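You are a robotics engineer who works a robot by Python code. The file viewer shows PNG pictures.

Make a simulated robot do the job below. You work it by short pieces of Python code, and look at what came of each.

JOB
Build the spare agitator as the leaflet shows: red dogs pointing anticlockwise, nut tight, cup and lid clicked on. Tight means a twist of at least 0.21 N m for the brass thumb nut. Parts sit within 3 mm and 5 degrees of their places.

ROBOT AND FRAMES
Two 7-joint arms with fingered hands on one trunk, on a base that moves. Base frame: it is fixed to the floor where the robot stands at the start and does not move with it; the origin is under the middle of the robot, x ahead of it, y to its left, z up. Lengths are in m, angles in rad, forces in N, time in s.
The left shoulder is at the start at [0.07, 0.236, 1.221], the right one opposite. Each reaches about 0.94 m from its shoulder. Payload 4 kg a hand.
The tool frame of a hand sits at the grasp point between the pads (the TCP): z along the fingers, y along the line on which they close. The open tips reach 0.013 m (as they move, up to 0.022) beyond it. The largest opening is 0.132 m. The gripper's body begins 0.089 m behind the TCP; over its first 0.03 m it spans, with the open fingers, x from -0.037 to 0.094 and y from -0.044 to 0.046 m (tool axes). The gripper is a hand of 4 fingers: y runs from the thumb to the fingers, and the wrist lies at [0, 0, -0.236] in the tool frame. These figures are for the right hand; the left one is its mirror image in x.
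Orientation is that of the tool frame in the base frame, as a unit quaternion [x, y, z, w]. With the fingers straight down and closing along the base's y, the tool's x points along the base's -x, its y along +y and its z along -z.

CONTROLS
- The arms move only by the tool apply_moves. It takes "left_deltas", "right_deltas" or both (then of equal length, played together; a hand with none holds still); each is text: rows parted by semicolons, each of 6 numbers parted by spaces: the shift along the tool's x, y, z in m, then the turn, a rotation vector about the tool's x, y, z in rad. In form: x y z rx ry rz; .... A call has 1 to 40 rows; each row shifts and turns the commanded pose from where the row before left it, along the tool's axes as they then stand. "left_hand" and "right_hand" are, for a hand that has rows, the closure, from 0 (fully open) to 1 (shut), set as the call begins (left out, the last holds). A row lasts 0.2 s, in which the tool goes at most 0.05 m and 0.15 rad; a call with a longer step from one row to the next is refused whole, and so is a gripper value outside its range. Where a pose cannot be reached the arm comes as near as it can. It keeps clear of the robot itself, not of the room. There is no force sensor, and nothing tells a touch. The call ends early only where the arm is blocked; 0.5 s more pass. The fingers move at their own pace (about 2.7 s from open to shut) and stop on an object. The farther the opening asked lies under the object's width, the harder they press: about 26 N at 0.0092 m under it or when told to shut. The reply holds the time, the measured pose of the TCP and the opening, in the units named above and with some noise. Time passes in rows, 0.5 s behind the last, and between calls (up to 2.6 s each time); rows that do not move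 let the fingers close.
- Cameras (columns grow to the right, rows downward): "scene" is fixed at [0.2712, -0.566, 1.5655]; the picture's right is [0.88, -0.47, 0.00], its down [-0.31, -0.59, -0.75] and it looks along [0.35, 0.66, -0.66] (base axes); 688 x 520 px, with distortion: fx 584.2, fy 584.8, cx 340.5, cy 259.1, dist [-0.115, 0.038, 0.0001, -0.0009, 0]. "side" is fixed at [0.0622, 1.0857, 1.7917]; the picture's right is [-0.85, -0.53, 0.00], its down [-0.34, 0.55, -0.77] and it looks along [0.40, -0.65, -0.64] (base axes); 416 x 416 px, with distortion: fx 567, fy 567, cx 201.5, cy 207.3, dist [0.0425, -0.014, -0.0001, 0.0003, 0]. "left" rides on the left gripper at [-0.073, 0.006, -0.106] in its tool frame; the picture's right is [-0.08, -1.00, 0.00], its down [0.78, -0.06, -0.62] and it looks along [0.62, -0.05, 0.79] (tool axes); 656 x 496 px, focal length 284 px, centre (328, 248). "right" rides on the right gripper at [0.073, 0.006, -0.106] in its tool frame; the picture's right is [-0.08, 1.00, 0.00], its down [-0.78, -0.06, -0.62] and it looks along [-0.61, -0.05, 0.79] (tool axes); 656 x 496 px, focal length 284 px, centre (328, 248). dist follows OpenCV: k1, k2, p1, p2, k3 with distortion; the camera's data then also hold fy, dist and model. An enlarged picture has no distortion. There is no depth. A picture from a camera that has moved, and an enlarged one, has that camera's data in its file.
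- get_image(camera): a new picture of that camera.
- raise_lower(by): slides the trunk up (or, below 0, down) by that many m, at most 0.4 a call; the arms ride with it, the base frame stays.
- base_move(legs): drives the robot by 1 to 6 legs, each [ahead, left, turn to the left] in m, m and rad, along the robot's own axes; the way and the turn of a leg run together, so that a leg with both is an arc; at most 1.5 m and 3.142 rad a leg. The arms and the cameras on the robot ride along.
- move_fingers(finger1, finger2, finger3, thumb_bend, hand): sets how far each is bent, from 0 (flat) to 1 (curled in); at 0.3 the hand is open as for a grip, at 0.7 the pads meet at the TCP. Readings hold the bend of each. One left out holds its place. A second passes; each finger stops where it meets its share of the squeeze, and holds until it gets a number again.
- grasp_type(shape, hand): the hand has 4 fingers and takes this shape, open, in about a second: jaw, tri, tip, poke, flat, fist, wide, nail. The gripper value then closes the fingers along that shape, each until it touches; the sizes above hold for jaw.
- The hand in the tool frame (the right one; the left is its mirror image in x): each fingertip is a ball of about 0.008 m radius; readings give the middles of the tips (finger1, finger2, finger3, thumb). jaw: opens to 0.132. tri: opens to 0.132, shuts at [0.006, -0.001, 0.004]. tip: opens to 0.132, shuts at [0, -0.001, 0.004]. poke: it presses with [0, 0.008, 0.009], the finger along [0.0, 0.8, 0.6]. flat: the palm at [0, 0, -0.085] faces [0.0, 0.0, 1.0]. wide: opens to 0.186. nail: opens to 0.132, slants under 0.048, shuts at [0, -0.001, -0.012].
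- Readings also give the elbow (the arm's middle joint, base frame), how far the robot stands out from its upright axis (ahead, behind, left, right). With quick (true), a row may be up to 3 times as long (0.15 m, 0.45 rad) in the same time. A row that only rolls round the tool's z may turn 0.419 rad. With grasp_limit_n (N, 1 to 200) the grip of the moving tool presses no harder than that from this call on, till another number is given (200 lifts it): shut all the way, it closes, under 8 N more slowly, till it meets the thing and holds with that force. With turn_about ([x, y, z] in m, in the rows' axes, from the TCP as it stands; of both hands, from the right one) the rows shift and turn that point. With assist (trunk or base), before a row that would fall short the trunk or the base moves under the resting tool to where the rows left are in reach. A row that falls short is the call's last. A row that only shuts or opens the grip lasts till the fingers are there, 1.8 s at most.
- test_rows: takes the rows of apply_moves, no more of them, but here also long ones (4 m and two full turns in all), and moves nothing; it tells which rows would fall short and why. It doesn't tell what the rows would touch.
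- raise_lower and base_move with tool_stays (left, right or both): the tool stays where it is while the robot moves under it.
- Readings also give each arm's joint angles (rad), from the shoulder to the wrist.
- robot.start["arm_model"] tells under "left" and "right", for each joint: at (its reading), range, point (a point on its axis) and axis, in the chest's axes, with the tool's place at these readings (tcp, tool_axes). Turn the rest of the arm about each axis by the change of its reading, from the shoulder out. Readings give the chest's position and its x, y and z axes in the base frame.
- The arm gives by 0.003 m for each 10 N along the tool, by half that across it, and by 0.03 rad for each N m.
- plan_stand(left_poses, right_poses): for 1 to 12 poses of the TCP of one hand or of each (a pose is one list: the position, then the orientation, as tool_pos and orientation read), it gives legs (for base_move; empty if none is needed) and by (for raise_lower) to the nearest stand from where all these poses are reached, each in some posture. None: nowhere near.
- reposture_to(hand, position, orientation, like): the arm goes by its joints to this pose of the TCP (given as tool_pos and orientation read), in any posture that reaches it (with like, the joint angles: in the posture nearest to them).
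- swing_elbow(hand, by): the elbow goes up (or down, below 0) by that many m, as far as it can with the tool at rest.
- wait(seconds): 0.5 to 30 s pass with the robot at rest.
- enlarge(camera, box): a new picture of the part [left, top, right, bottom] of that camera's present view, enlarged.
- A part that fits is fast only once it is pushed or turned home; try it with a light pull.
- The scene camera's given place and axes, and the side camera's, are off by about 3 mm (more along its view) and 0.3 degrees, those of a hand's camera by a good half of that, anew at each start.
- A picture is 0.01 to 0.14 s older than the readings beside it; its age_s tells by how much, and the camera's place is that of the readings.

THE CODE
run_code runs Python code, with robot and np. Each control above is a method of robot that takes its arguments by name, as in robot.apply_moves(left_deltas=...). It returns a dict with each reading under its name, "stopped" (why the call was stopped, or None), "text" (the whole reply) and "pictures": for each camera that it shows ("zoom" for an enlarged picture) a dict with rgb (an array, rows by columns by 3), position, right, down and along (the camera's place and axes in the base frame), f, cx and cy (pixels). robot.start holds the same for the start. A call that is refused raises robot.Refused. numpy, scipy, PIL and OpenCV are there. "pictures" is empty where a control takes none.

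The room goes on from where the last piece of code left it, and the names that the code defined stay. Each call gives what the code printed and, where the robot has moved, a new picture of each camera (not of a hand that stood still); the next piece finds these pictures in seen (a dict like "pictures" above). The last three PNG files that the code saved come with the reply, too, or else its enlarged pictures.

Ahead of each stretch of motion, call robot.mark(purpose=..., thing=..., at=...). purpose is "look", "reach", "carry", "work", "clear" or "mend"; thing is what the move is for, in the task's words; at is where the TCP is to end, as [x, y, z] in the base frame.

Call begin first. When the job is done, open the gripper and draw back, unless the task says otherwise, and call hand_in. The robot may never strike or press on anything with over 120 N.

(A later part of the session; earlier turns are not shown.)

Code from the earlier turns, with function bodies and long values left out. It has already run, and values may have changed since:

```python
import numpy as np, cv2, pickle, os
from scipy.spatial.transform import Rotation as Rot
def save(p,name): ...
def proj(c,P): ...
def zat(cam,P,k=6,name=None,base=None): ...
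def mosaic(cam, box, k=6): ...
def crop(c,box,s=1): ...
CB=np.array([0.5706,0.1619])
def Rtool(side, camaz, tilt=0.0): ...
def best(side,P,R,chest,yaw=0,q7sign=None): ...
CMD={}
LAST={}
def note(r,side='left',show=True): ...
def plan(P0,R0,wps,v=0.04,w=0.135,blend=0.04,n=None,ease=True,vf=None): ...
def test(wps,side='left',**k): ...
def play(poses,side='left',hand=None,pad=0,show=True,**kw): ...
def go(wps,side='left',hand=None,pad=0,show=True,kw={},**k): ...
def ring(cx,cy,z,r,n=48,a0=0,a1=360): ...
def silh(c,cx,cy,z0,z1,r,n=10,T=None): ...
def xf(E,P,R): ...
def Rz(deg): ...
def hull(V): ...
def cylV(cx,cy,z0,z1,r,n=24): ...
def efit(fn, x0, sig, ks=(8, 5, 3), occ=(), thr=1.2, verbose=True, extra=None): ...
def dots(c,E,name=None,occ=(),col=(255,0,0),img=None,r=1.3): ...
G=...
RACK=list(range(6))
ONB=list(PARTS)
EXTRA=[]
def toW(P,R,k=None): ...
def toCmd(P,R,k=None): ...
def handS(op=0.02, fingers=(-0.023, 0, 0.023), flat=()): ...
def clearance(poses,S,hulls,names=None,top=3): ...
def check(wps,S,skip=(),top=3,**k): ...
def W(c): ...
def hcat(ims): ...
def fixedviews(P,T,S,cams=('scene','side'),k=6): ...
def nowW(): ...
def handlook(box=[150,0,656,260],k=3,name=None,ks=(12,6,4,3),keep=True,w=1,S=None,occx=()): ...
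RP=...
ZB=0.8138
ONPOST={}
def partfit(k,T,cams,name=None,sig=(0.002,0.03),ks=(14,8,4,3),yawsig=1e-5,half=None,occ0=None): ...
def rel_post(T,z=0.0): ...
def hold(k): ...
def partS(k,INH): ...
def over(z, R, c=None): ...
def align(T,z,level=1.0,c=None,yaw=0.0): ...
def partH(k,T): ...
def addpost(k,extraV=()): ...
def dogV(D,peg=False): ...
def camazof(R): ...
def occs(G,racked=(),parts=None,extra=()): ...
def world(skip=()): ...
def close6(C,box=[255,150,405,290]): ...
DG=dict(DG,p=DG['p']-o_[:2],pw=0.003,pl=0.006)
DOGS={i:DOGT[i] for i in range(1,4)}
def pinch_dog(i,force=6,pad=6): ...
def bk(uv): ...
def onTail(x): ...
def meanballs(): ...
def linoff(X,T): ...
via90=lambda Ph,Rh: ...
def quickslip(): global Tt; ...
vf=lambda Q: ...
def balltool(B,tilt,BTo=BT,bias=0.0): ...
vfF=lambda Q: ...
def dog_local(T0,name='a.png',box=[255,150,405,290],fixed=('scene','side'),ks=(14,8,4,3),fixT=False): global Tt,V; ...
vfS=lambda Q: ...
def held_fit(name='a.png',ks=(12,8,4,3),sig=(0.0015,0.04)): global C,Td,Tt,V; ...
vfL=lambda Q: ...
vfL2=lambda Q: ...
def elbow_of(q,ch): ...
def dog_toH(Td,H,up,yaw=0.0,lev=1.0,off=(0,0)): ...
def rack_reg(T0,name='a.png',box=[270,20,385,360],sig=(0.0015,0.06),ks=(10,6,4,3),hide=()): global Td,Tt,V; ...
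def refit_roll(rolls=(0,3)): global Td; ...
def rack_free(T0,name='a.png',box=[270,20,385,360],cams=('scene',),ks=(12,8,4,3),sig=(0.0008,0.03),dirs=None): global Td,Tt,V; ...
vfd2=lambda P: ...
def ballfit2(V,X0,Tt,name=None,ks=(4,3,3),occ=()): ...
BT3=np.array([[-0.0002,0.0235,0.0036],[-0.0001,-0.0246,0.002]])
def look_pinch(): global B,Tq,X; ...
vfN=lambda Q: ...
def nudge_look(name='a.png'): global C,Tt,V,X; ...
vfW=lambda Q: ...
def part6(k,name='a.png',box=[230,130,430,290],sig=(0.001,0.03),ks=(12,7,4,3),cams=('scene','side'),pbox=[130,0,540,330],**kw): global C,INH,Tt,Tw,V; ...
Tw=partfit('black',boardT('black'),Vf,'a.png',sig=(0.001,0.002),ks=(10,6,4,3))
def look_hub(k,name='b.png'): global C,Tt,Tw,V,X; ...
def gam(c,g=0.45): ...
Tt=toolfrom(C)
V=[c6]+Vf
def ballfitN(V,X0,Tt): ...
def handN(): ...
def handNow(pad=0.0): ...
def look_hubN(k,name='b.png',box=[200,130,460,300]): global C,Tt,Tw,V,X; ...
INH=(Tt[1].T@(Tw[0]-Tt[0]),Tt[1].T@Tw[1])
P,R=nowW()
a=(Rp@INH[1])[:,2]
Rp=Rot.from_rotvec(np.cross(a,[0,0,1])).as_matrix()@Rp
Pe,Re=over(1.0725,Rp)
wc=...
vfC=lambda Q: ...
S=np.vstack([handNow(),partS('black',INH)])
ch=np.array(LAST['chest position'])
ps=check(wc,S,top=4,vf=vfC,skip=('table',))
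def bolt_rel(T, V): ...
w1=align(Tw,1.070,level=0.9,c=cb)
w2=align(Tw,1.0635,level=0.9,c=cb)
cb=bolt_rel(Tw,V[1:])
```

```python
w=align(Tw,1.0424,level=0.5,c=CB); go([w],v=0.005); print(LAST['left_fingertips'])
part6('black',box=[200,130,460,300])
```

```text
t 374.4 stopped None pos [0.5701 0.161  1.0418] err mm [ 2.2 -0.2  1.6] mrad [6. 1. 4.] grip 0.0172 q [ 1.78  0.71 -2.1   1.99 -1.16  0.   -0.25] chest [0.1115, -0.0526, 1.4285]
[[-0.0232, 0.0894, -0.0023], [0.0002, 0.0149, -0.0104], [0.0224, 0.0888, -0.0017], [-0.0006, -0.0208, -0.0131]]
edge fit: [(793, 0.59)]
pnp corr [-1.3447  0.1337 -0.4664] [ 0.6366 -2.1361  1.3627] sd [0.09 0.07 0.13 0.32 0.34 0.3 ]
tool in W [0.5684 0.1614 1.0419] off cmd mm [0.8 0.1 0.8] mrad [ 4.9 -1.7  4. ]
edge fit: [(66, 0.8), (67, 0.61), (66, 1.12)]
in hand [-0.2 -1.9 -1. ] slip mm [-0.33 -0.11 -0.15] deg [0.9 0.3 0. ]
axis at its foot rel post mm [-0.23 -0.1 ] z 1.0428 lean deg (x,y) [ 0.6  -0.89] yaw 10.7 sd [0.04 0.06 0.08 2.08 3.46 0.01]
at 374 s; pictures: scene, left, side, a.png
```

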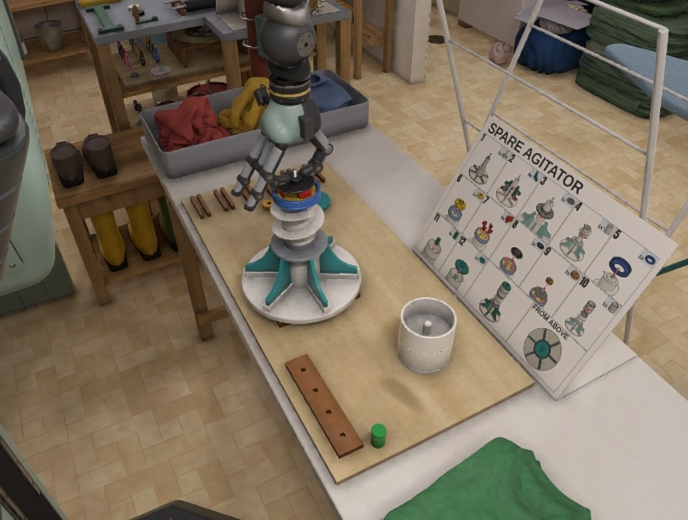

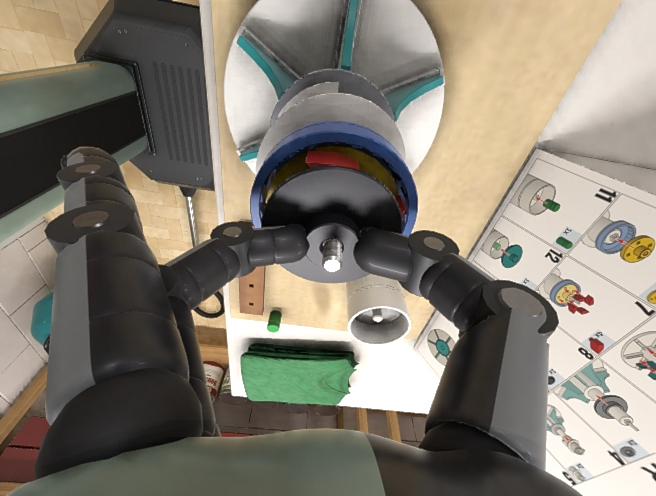

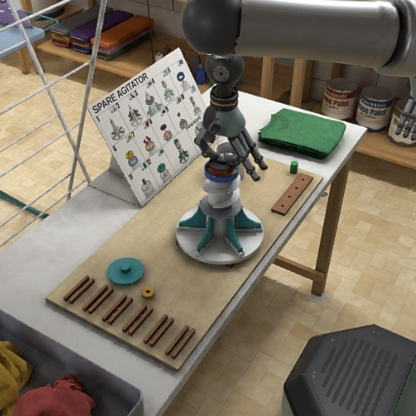

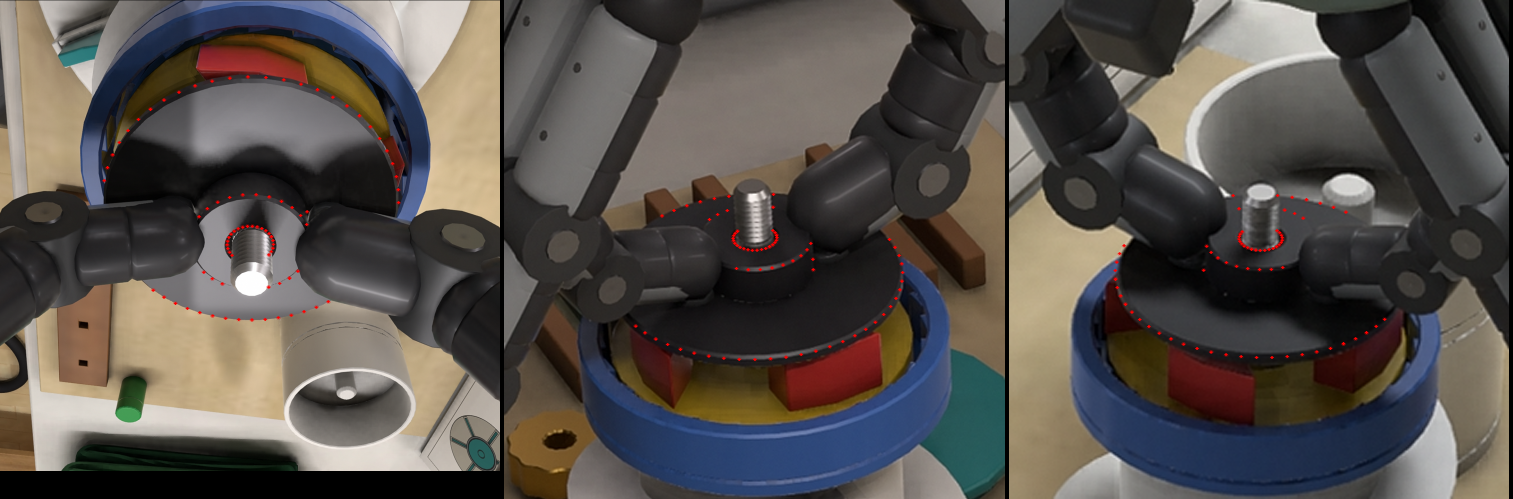

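```python
P,R=CMD['left']; robot.mark(purpose='clear',thing='black washer',at=(P+[0,0,0.05]).tolist())
play([(P+[0,0,-0.0003],R)],hand=1.0,pad=1,grasp_limit_n=2); P,R=CMD['left']
play([(P,R),(P+[0,0,0.0005],R),(P+[0,0,0.003],R),(P+[0,0,0.012],R),(P+[0,0.003,0.03],R),(P+[0,0.01,0.048],R)],hand=0.74,grasp_limit_n=200); print(LAST['left_fingertips'])
Tn=nowW(); Vf=fixedviews(np.r_[CB,1.048],Tn,handNow())
C=handlook(box=[130,0,540,330],S=handNow(),keep=False,occx=[cylV(*CB,1.042,1.0445,0.032),cylV(*CB,1.042,1.055,0.013)]); c6=close6(C,[230,70,450,240]); c6['mask']=None
Tw=partfit('black',(np.r_[CB,1.042],Rz(0)),[c6]+Vf,'a.png',sig=(0.001,0.02),ks=(10,6,4,3)); rel_post(Tw)
```

```text
t 375.2 stopped None pos [0.5697 0.1611 1.0417] err mm [ 1.8 -0.1  1.8] mrad [ 5. -1.  4.] grip 0.0172 q [ 1.78  0.71 -2.1   1.99 -1.16  0.   -0.25] chest [0.1114, -0.0527, 1.4285]
t 377.9 stopped None pos [0.5685 0.1712 1.0892] err mm [0.6 0.  1.3] mrad [ 3. -2.  1.] grip 0.0341 q [ 1.87  0.77 -2.05  2.04 -1.24  0.09 -0.25] chest [0.1115, -0.0507, 1.429]
[[-0.0232, 0.102, -0.0118], [-0.0007, 0.0248, -0.0111], [0.0229, 0.1028, -0.0116], [0.0004, -0.0268, -0.0121]]
edge fit: [(925, 0.49)]
pnp corr [0.0414 0.8863 0.3897] [ 2.3227 -0.7082  2.928 ] sd [0.11 0.1  0.15 0.36 0.37 0.32]
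tool in W [0.5686 0.1725 1.0901] off cmd mm [0.8 1.2 1.2] mrad [ 4.7 -2.3  3.6]
edge fit: [(118, 0.87), (102, 0.57), (104, 0.9)]
axis at its foot rel post mm [ 0.   -0.43] z 1.0427 lean deg (x,y) [0.06 0.02] yaw -0.0 sd [0.04 0.05 0.07 2.59 2.95 0.01]
at 378 s; pictures: scene, left, side, a.png
```

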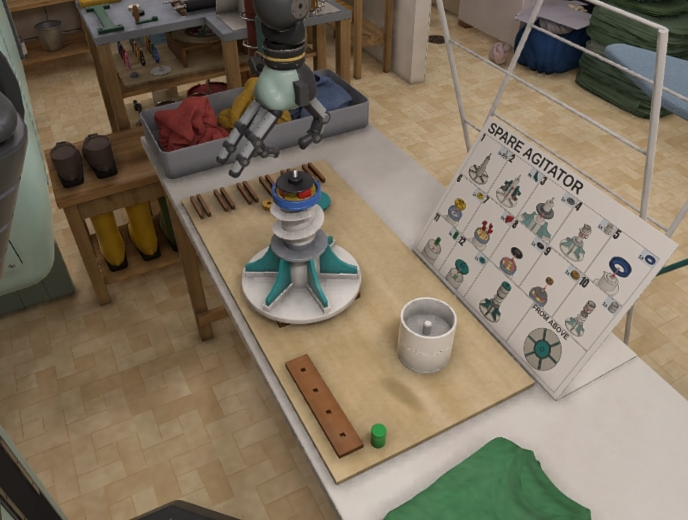

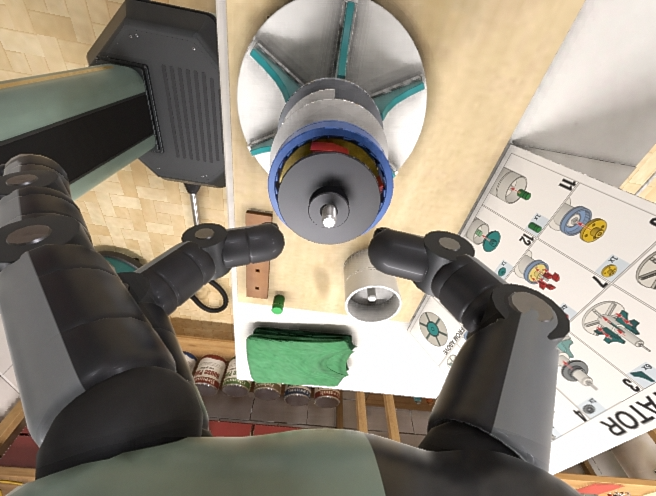

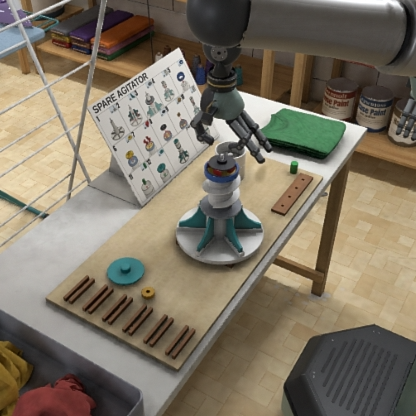

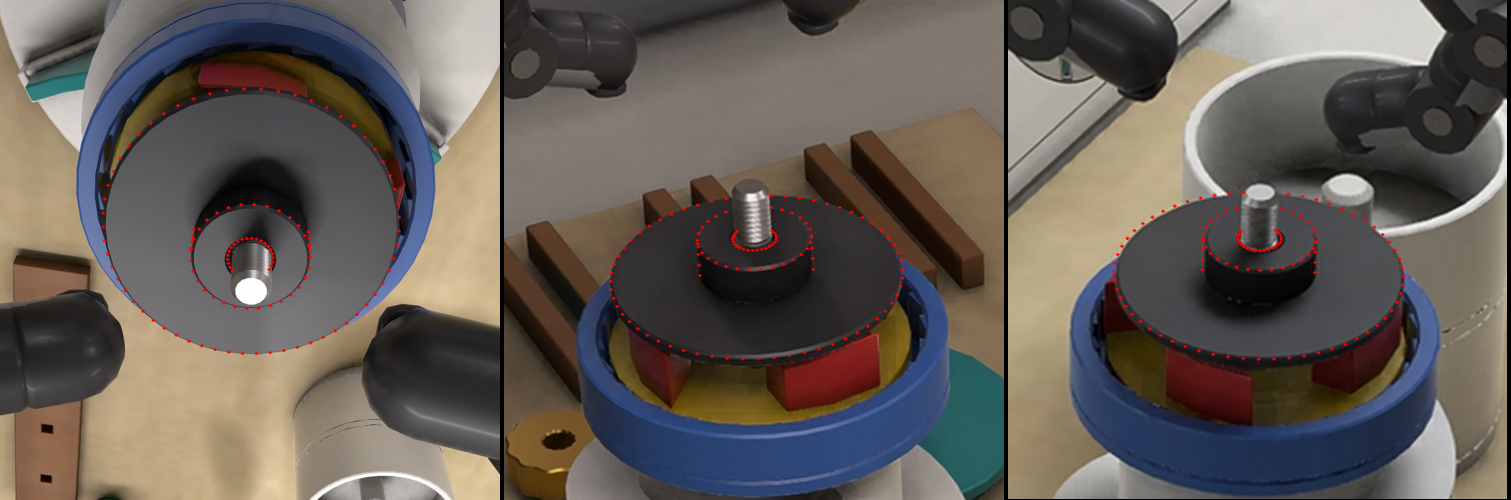

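```python
ONPOST['black']=(np.r_[Tw[0][:2],1.0425],Rz(0)); addpost('black')
cn=np.array(RP['nut']['c']); ims=[]
for cam in ('scene','side'):
    c=W(zat(cam,np.r_[cn,ZB+0.007],k=6)); m=np.r_[cn,ZB+0.007]; u=proj(c,m)[0]; h=0.024*c['f']/np.linalg.norm(m-c['position']); ims.append(gam(crop(c,[u[0]-h,u[1]-h,u[0]+h,u[1]+h],300/h),0.7))
save(hcat(ims),'a.png')
m=mosaic('scene',[425,215,650,380],k=6); save(m,'b.png'); print(m['rgb'].shape, G['ry0'],G['rz'],G['rx0'],G['rdx'])
```

```text
(1515, 1691, 3) 0.4458209883027164 0.8253897557919753 0.4761622905508997 0.05477524143973445
at 378 s; pictures: a.png, b.png
```

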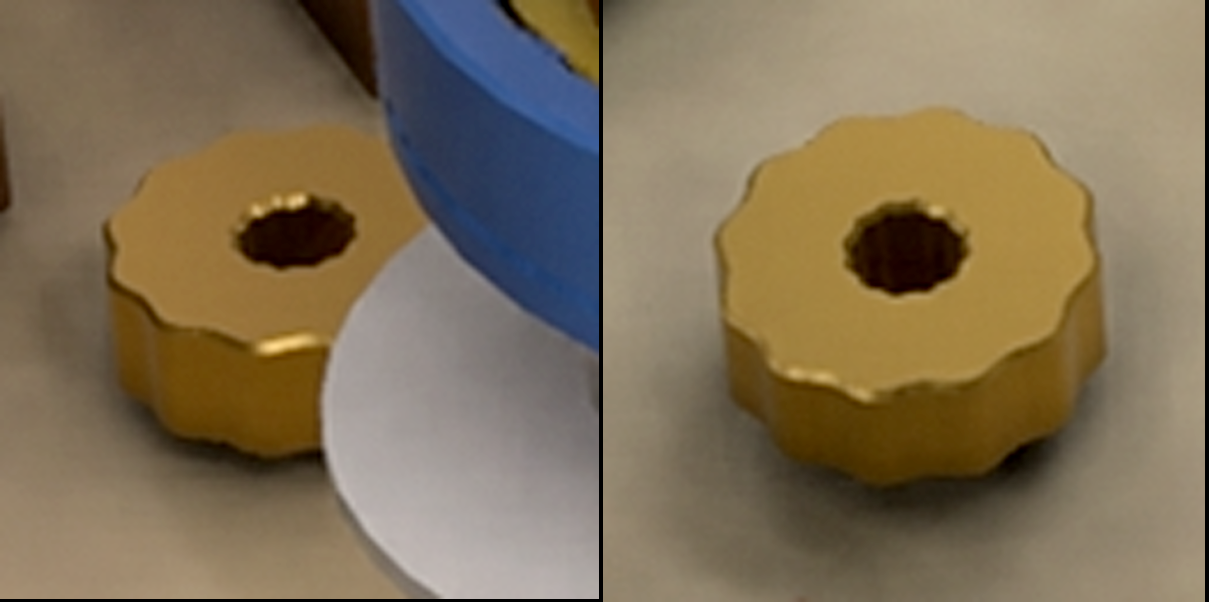

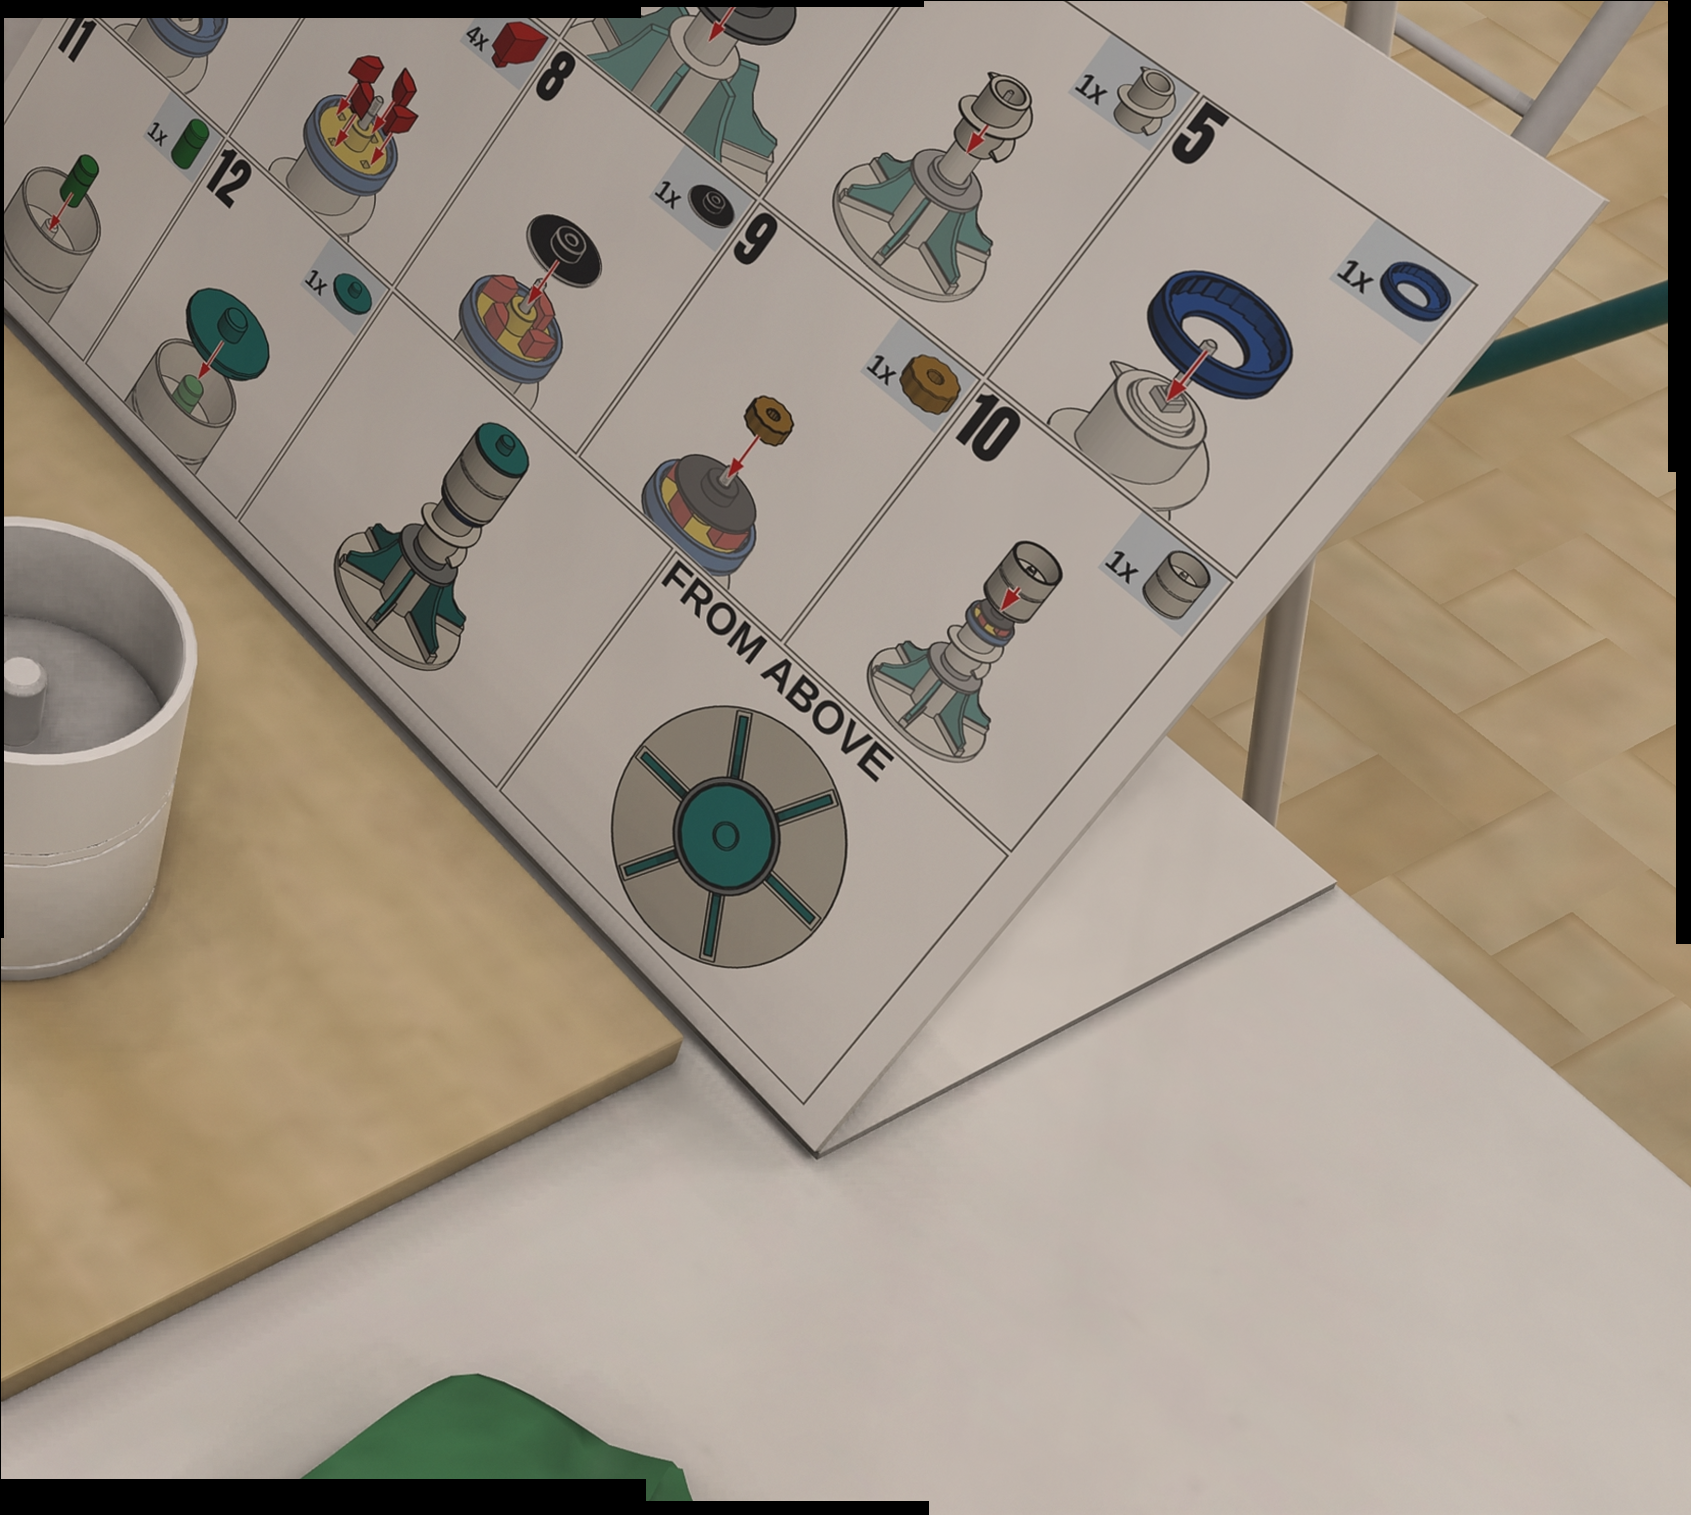

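```python
def nutE(z,r0=0.0144,a=0.0005,n=120):
    t=np.linspace(0,2*np.pi,n,endpoint=False)+0.01; f=lambda t:np.c_[(r0+a*np.cos(12*t))*np.cos(t),(r0+a*np.cos(12*t))*np.sin(t),np.full(len(t),z)]
    d=f(t+1e-4)-f(t); return np.c_[f(t),d/np.linalg.norm(d,axis=1)[:,None]]
Vn=[W(zat(cam,np.r_[cn,ZB+0.007],k=6)) for cam in ('scene','side')]
ONB.remove('nut'); oc0=occs(G,RACK,ONB,EXTRA); ONB.append('nut')
res=[]
for ph in (0,10,20):
    def fn(x):
        T=(np.r_[cn+x[:2],ZB],Rz(np.degrees(x[2]))); E=np.vstack([nutE(0.0137+x[5],0.0144+x[3],0.0005+x[4]),nutE(0.0003,0.0144+x[3],0.0005+x[4]),ring(0,0,0.0137+x[5],0.0044,24)]); return [(c,xf(E,*T)) for c in Vn]
    x=efit(fn,[0,0,np.radians(ph),0,0,0],[0.001,0.001,0.2,0.0005,0.0002,0.0003],(6,4,3),oc0+[hull(cylV(*cn,ZB,ZB+0.0137,0.0138))]); sc=np.exp(-0.5*(np.concatenate(efit.res)/0.5)**2).sum(); res.append((sc,x)); print(sc,x*1000,np.degrees(x[2])%30)
x=max(res,key=lambda a:a[0])[1]; NUT=dict(r0=0.0144+x[3],a=0.0005+x[4],h=0.0137+x[5]); RP['nut']['c']=tuple(cn+x[:2]); RP['nut']['yaw']=np.degrees(x[2])%30; print(NUT,RP['nut'])
ims=[]
for c,E in fn(x):
    m=np.r_[cn,ZB+0.007]; u=proj(c,m)[0]; h=0.024*c['f']/np.linalg.norm(m-c['position']); ims.append(dots(crop(c,[u[0]-h,u[1]-h,u[0]+h,u[1]+h],300/h),E,None,oc0+[hull(cylV(*cn,ZB,ZB+0.0137,0.0138))],col=(0,0,255)))
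save(hcat(ims),'a.png'); cn=np.array(RP['nut']['c'])
ch=np.array(LAST['chest position'])
for az in range(70,135,10):
    R=Rtool('left',az,0); Pn=np.r_[cn,ZB+0.0152]; S=handS(0.04,fingers=(0,),flat=(-0.023,0.023)); S=np.vstack([S,[[0.023,0.08,0.003,0.0085],[-0.023,0.08,0.003,0.0085]]])
    print(az,round(best('left',Pn,R,ch)[1],2),[c[:2] for c in clearance([(Pn,R)],S,*world(('nut','table')),3)])
for az in (-50,-40,-30,240,250,260,270): print(az,best('left',np.r_[CB,1.068],Rtool('left',az,0),ch),best('left',np.r_[CB,1.10],Rtool('left',az,0),ch)[1])
```

```text
edge fit: [(137, 0.58), (210, 0.48)]
185.64032547986267 [  0.05     0.2072 -77.8194   0.2466  -0.1338  -0.0137] 25.541276590369485
edge fit: [(136, 0.57), (210, 0.57)]
170.6303617670693 [  0.0284   0.1952 144.5097   0.288   -0.5705   0.0181] 8.279793160362619
edge fit: [(136, 0.57), (210, 0.49)]
182.7123637681631 [  0.0561   0.2125 441.017    0.2584  -0.137   -0.0093] 25.268413327354345
{'r0': np.float64(0.014646588181417243), 'a': np.float64(0.00036617651742196287), 'h': np.float64(0.01368631813087364)} {'c': (np.float64(0.6106377386524081), np.float64(0.41452150123014836)), 'rings': [(0.0137, 0.0147), (0.0136, 0.0044), (0.0004, 0.0147)], 'cyl': [(0, 0.014, 0.0148)], 'hole': 0, 'yaw': np.float64(25.541276590369485)}
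70 0.58 [(-7.9, 'rail1'), (4.7, 'lid'), (8.6, 'rail2')]
80 0.61 [(-7.9, 'rail1'), (5.4, 'lid'), (14.3, 'rail2')]
90 0.58 [(-0.2, 'rail1'), (6.4, 'lid'), (11.2, 'rail0')]
100 0.61 [(9.5, 'lid'), (14.0, 'rail1'), (14.0, 'rail3')]
110 0.58 [(8.8, 'rail3'), (13.0, 'lid'), (21.8, 'rail4')]
120 0.61 [(4.5, 'rail3'), (17.5, 'lid'), (22.2, 'rail4')]
130 0.58 [(-0.2, 'rail3'), (23.6, 'lid'), (25.7, 'rail2')]
-50 (array([ 1.9166,  0.6892, -2.199 ,  2.0208, -1.0975,  0.0709, -2.75  ]), np.float64(0.25197)) 0.25197
-40 (array([ 1.8333,  0.7285, -2.081 ,  2.011 , -1.1885,  0.0385, -2.6   ]), np.float64(0.27759515967015314)) 0.3361961369261133
-30 (array([ 1.9194,  0.6876, -2.2032,  2.0211, -1.0942,  0.0721, -2.4   ]), np.float64(0.36245807441112454)) 0.268846225793687
240 (array([ 1.8805,  0.708 , -2.1473,  2.0165, -1.1384,  0.0568,  2.3   ]), np.float64(0.3276330389210924)) 0.2790850713250297
250 (array([ 1.9584,  0.6649, -2.26  ,  2.0259, -1.0474,  0.0877,  2.5   ]), np.float64(0.30566166424036467)) 0.32248728561554274
260 (array([ 1.8835,  0.7065, -2.1516,  2.0169, -1.1351,  0.058 ,  2.65  ]), np.float64(0.33096585255534117)) 0.2752075519298165
270 (array([ 1.7914,  0.744 , -2.023 ,  2.0063, -1.2306,  0.0223,  2.8   ]), np.float64(0.20196999999999932)) 0.1519699999999995
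at 378 s; pictures: a.png
```

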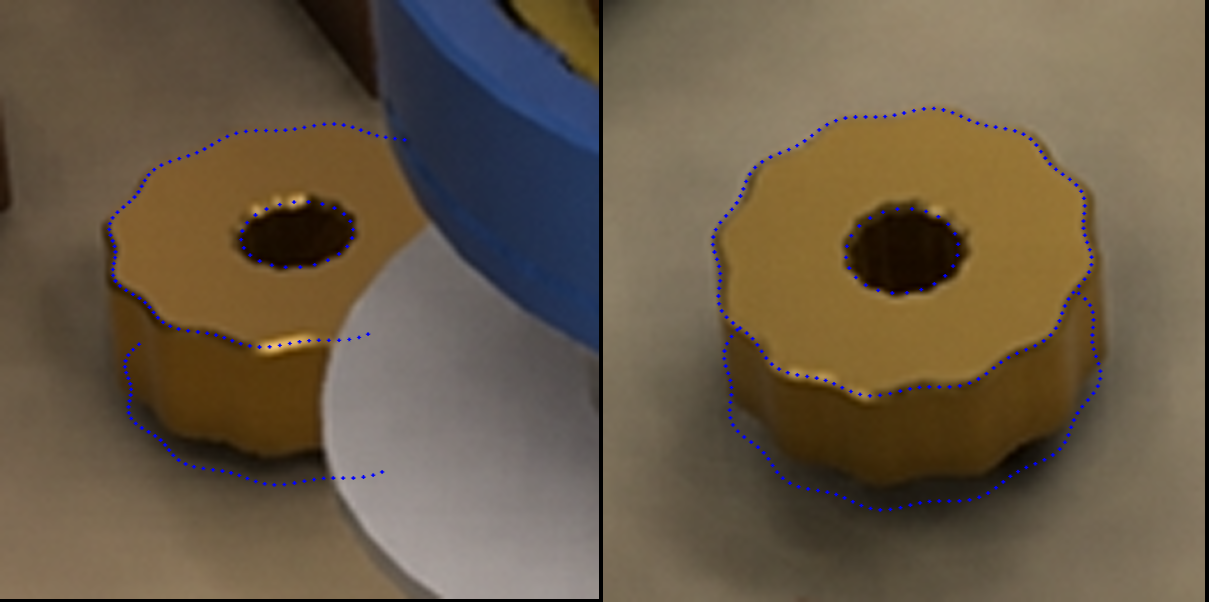

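```python
RP['nut']['rings']=[(0.0137,0.0044)]; RP['nut']['xE']=np.vstack([nutE(0.0137,NUT['r0'],NUT['a']),nutE(0.0033,NUT['r0'],NUT['a'])]); RP['nut']['cyl']=[(0.003,0.0139,0.0141)]
P,R=toW(*CMD['left']); Rn=Rtool('left',100.5,0); Pn=np.r_[cn,ZB+0.0147]+Rn[:,1]*0.0005
wn=[toCmd(np.array([0.60,0.36,1.07]),Rn)+(0.10,),toCmd(Pn+[0,0,0.06],Rn)+(0.03,),toCmd(Pn+[0,0,0.003],Rn)]
vfW=lambda Q: 0.012 if Q[2]<0.855 else 0.04
S=handS(0.13,fingers=(0,),flat=(-0.023,0.023)); fine=[toW(*p) for p in plan(*CMD['left'],wn,v=0.005,ease=False)]
print('open',clearance([p for p in fine if p[0][2]>0.88],S,*world(),3))
ps=check(wn,handS(0.042,fingers=(0,),flat=(-0.023,0.023)),top=5,vf=vfW,skip=('nut',)); r=test(wn,vf=vfW); assert 'every row is in reach' in r['text']
print([ (i,round(p[0][2],3)) for i,p in enumerate(ps)])
```

```text
open [(29.3, 'dog100', 'row', 11, [0.0, 0.072, 0.005, 0.008]), (33.1, 'set31', 'row', 0, [0.0, -0.074, -0.001, 0.01]), (33.2, 'dog10', 'row', 0, [0.0, -0.074, 0.004, 0.01])]
clear
   (4.7, 'table', 'row', 52, [0.0, -0.03, 0.004, 0.01])
   (9.5, 'lid', 'row', 52, [0.0, -0.035, -0.012, 0.011])
   (13.6, 'rail3', 'row', 52, [0.0, -0.037, -0.017, 0.011])
   (17.9, 'rail0', 'row', 52, [-0.023, 0.099, -0.019, 0.009])
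   (17.9, 'rail1', 'row', 52, [-0.023, 0.099, -0.019, 0.009])
14 rows; every row is in reach
left fingertips at the last pose, as now bent (base frame): [[0.505, 0.418, 0.845], [0.585, 0.41, 0.844], [0.513, 0.373, 0.845], [0.636, 0.419, 0.845]]
[(0, np.float64(1.087)), (1, np.float64(1.083)), (2, np.float64(1.08)), (3, np.float64(1.074)), (4, np.float64(1.059)), (5, np.float64(1.035)), (6, np.float64(1.003)), (7, np.float64(0.966)), (8, np.float64(0.929)), (9, np.float64(0.892)), (10, np.float64(0.854)), (11, np.float64(0.842)), (12, np.float64(0.834)), (13, np.float64(0.831))]
at 378 s; pictures: scene, side
```

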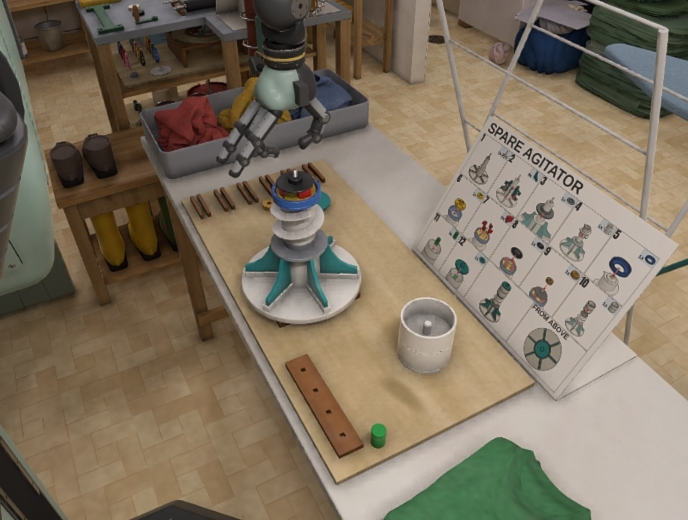

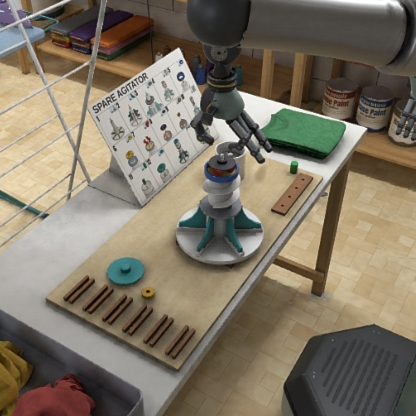

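```python
robot.mark(purpose='reach',thing='brass thumb nut',at=Pn.tolist())
r=robot.grasp_type(shape='tip',hand='left'); note(r)
vfW=lambda Q: 0.011 if Q[2]<0.86 else 0.034
go(wn,vf=vfW,hand=0.69,kw=dict(grasp_limit_n=200)); print(LAST['left_fingertips'])
look_hub('nut')
```

```text
t 378.8 stopped None pos [0.5687 0.1708 1.0893] err mm [ 0.8 -0.4  1.4] mrad [ 8. -1.  1.] grip 0.131 q [ 1.87  0.77 -2.05  2.04 -1.24  0.09 -0.25] chest [0.1116, -0.0518, 1.4287]
t 382.5 stopped None pos [0.6093 0.415  0.8334] err mm [-1.   0.7  2.8] mrad [0. 1. 4.] grip 0.0412 q [ 1.3   0.89 -2.15  1.2  -0.76  0.1  -0.98] chest [0.1129, -0.05, 1.4276]
[[-0.0227, 0.1012, -0.0106], [0.0002, 0.0285, 0.0051], [0.0231, 0.1032, -0.0132], [-0.0004, -0.0298, 0.0029]]
edge fit: [(293, 0.78)]
pnp corr [-0.5592 -0.459  -0.844 ] [ 3.3152 -1.7431  3.7926] sd [0.19 0.17 0.15 1.32 1.41 0.74]
tool in W [0.6093 0.415  0.8327] off cmd mm [-0.9  0.6  1.2] mrad [ 3.4 -1.2  6.8]
edge fit: [(147, 0.4), (223, 0.43)]
edge fit: [(217, 1.07)]
edge fit: [(20, 0.69), (20, 0.67), (34, 0.34)]
balls [[0.5805 0.4098 0.8291]
 [0.6385 0.4205 0.8308]] tool frame [[ -0.6  29.3   3.2]
 [ -0.1 -29.7   1.6]]
part [0.6105 0.4144 0.8138] balls rel part (x,y,up) [[ -1.1  30.4  15.3]
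 [ -0.6 -28.6  17. ]] by tool [[ -0.7  30.7  14.9]
 [ -0.6 -27.6  16.6]]
at 382 s; pictures: scene, left, side, b.png
```

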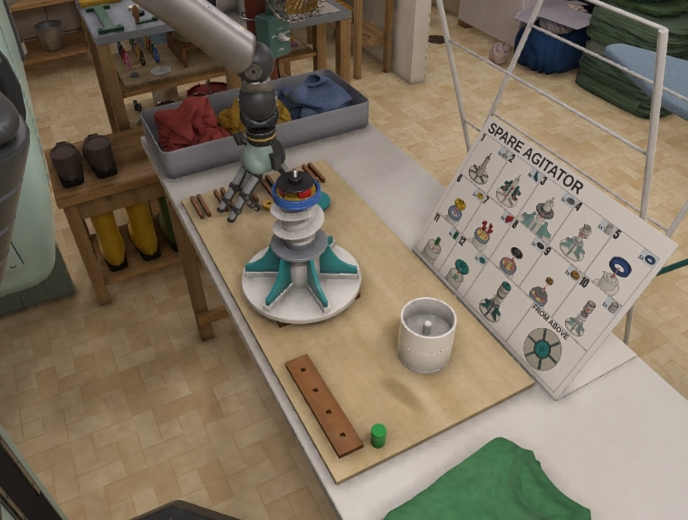

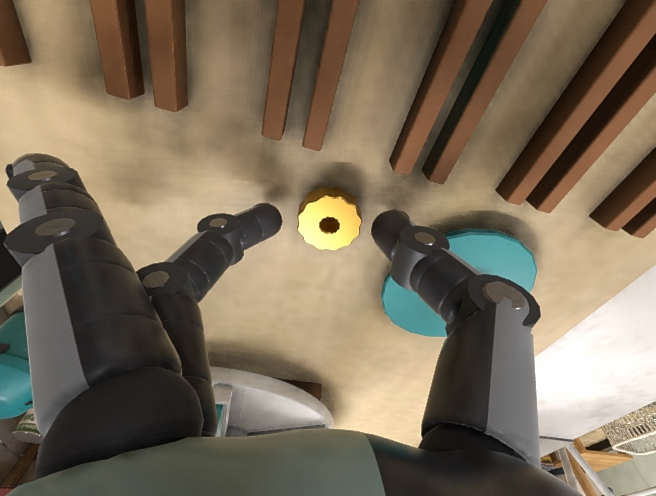

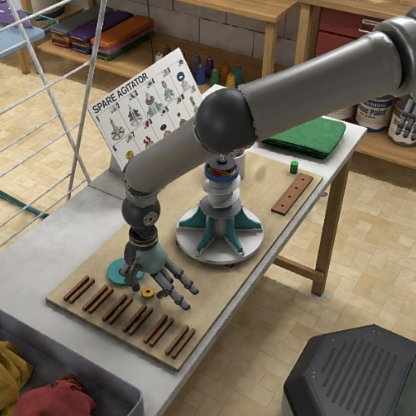

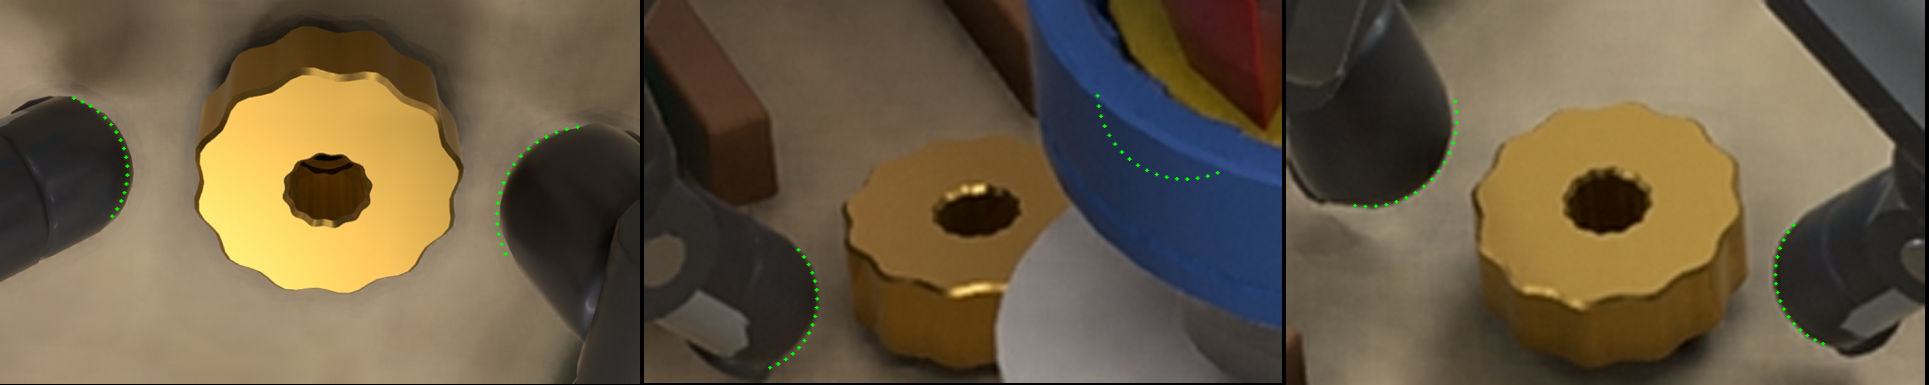

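```python
Rl=Rtool('left',camazof(Tt[1]),0); Pc,Rc=CMD['left']; d=Rl@np.array([0.0006,-0.001,0.0041])
play([(Pc+0.6*d,Rc),(Pc+d,Rc)],hand=1.0,pad=6,grasp_limit_n=6); print(LAST['left_fingertips'])
Tt=(Tt[0]+d,Tt[1]); INH=(Tt[1].T@(Tw[0]-Tt[0]),Tt[1].T@Tw[1]); hold('nut')
part6('nut',yawsig=0.05,sig=(0.001,0.02))
F=np.array(LAST['left_fingertips'])[[1,3]]; X0=xf(np.c_[BT3[:,0],F[:,1]+0.0011,BT3[:,2]],*Tt); print('balls rel nut',((X0-Tw[0])@Rl*[1000,1000,-1000]).round(1))
```

```text
t 384.6 stopped None pos [0.611  0.4157 0.8283] err mm [-0.4  1.8  1.8] mrad [0. 1. 4.] grip 0.0256 q [ 1.29  0.87 -2.15  1.18 -0.76  0.1  -0.98] chest [0.1127, -0.0502, 1.4276]
[[-0.0226, 0.0848, -0.0009], [-0.0001, 0.0213, 0.0052], [0.0233, 0.0814, 0.003], [0.0004, -0.023, 0.0042]]
edge fit: [(97, 0.6)]
pnp corr [-0.4257 -0.8781  0.5001] [-0.5351 -0.258   2.7102] sd [0.2  0.24 0.15 1.91 1.53 0.77]
tool in W [0.6107 0.4146 0.8294] off cmd mm [-0.5  0.6  2. ] mrad [-0.4  0.3  5.7]
edge fit: [(158, 1.05), (103, 0.46), (167, 0.27)]
in hand [ 0.1  0.3 15.5] slip mm [0.18 0.36 1.03] deg [ 0.5  1.5 -0.6]
axis at its foot rel post mm [ 39.9  252.52] z 0.8139 lean deg (x,y) [1.7  0.39] yaw 24.9 sd [0.03 0.05 0.07 4.29 5.66 6.77]
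balls rel nut [[ -0.4  22.1  11.9]
 [ -0.2 -22.2  13.5]]
at 385 s; pictures: scene, left, side, a.png
```

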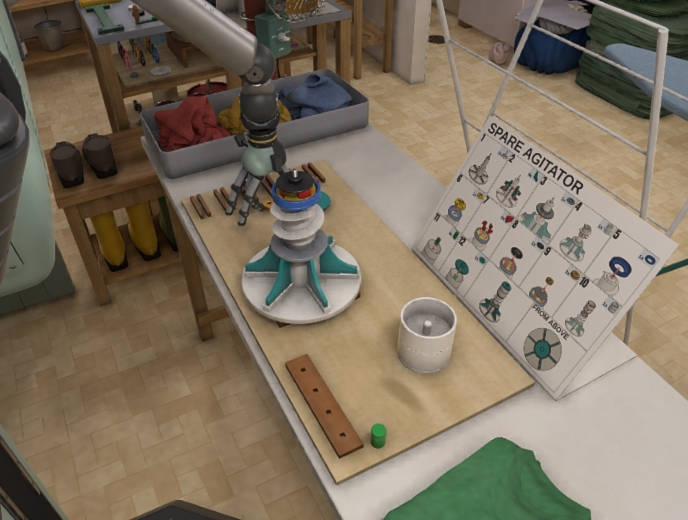

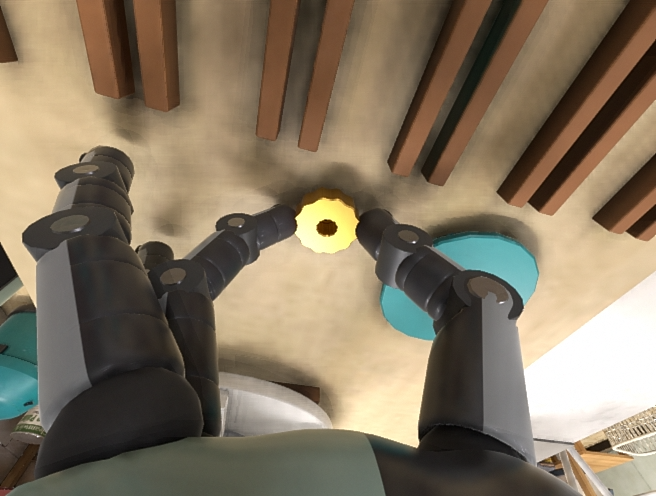

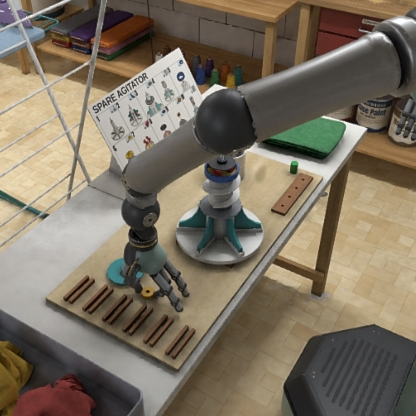

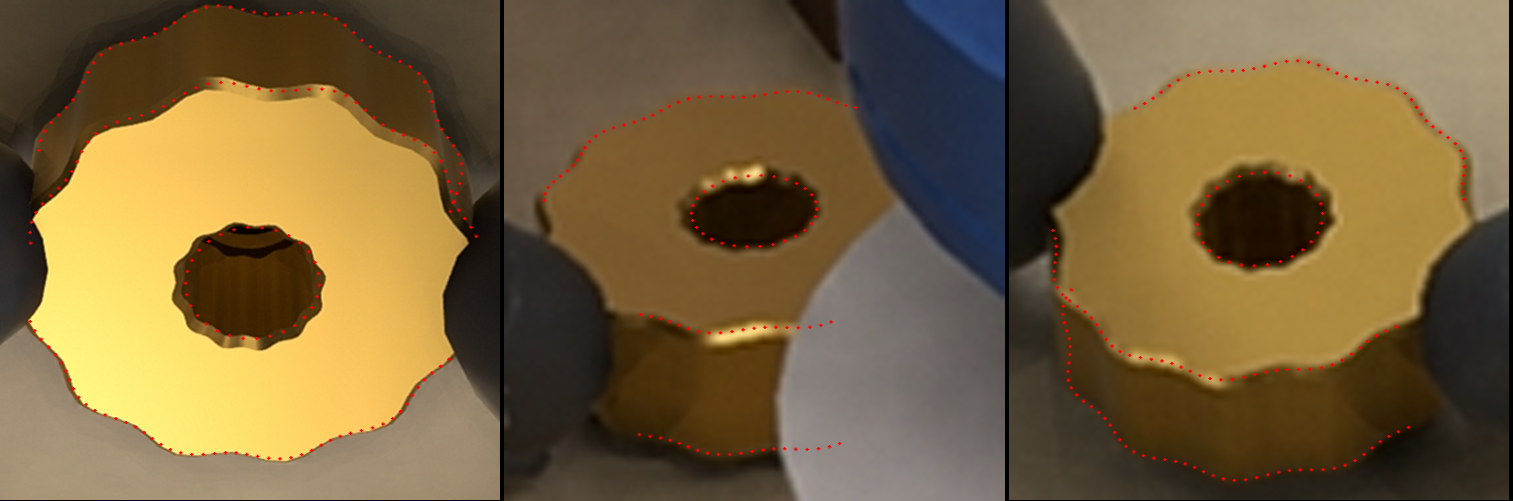

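```python
robot.mark(purpose='carry',thing='brass thumb nut',at=[float(CB[0]),float(CB[1]),1.075])
cA=V[0]; P,R=CMD['left']; play([(P+[0,0,0.003],R),(P+[0,0,0.009],R),(P+[0,0,0.017],R)],pad=1); print(LAST['left_fingertips'])
part6('nut',yawsig=0.05,sig=(0.001,0.02)); cB=V[0]
save(np.hstack([cA['rgb'][200:850,300:950],cB['rgb'][200:850,300:950]]),'b.png')
P,R=nowW(); Rp=Rtool('left',258,0); a=(Rp@INH[1])[:,2]; Rp=Rot.from_rotvec(np.cross(a,[0,0,1])).as_matrix()@Rp
Pe,Re=over(1.0725,Rp); print(Pe)
wc=[toCmd(P+[0,-0.005,0.08],Rtool('left',125,0))+(0.04,),toCmd(np.array([0.595,0.34,1.09]),Rtool('left',190,0))+(0.07,),(Pe+[0,0.01,0.03],Re,0.018),(Pe,Re)]
vfC=lambda Q: 0.011 if np.linalg.norm(Q-Pe)<0.02 else (0.025 if np.linalg.norm(Q-Pe)<0.06 else 0.04)
S=np.vstack([handNow(),partS('nut',INH)]); ps=check(wc,S,top=6,vf=vfC,skip=('table',)); r=test(wc,vf=vfC)
```

```text
t 386.4 stopped None pos [0.61   0.4145 0.8445] err mm [-1.4  0.6  1. ] mrad [0. 1. 4.] grip 0.025 q [ 1.32  0.9  -2.14  1.23 -0.79  0.09 -0.97] chest [0.1129, -0.05, 1.4276]
[[-0.0229, 0.0777, 0.0036], [-0.0005, 0.0206, 0.0048], [0.0224, 0.0778, 0.0047], [0.0004, -0.023, 0.0042]]
edge fit: [(114, 0.54)]
pnp corr [ 0.3553 -1.1721  0.1845] [ 0.2115 -0.682   2.6681] sd [0.21 0.23 0.18 1.67 1.42 0.76]
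tool in W [0.6108 0.4134 0.8454] off cmd mm [-0.5 -0.6  1. ] mrad [ 0.3 -0.1  5.7]
edge fit: [(157, 0.96), (111, 0.44), (165, 0.31)]
in hand [ 0.1  0.1 15.8] slip mm [-0.08 -0.2   0.33] deg [ 0.2 -0.2 -0.2]
axis at its foot rel post mm [ 40.12 251.47] z 0.8295 lean deg (x,y) [1.61 0.07] yaw 24.7 sd [0.03 0.05 0.07 4.22 5.12 6.67]
[0.5711 0.1615 1.0874]
clear
   (8.2, 'bolt', 'row', 59, [-0.0, 0.021, 0.005, 0.008])
   (17.6, 'rail3', 'row', 0, [0.0, -0.025, -0.001, 0.01])
   (18.3, 'lid', 'row', 0, [0.0, -0.023, 0.004, 0.01])
   (18.3, 'rail2', 'row', 0, [-0.012, -0.001, 0.011, 0.002])
   (18.8, 'rail1', 'row', 0, [-0.023, 0.078, 0.004, 0.008])
   (20.0, 'set32', 'row', 59, [-0.0, 0.021, 0.005, 0.008])
25 rows; every row is in reach
left fingertips at the last pose, as now bent (base frame): [[0.643, 0.122, 1.082], [0.591, 0.156, 1.083], [0.653, 0.167, 1.082], [0.549, 0.165, 1.085]]
at 386 s; pictures: scene, left, side, a.png, b.png
```

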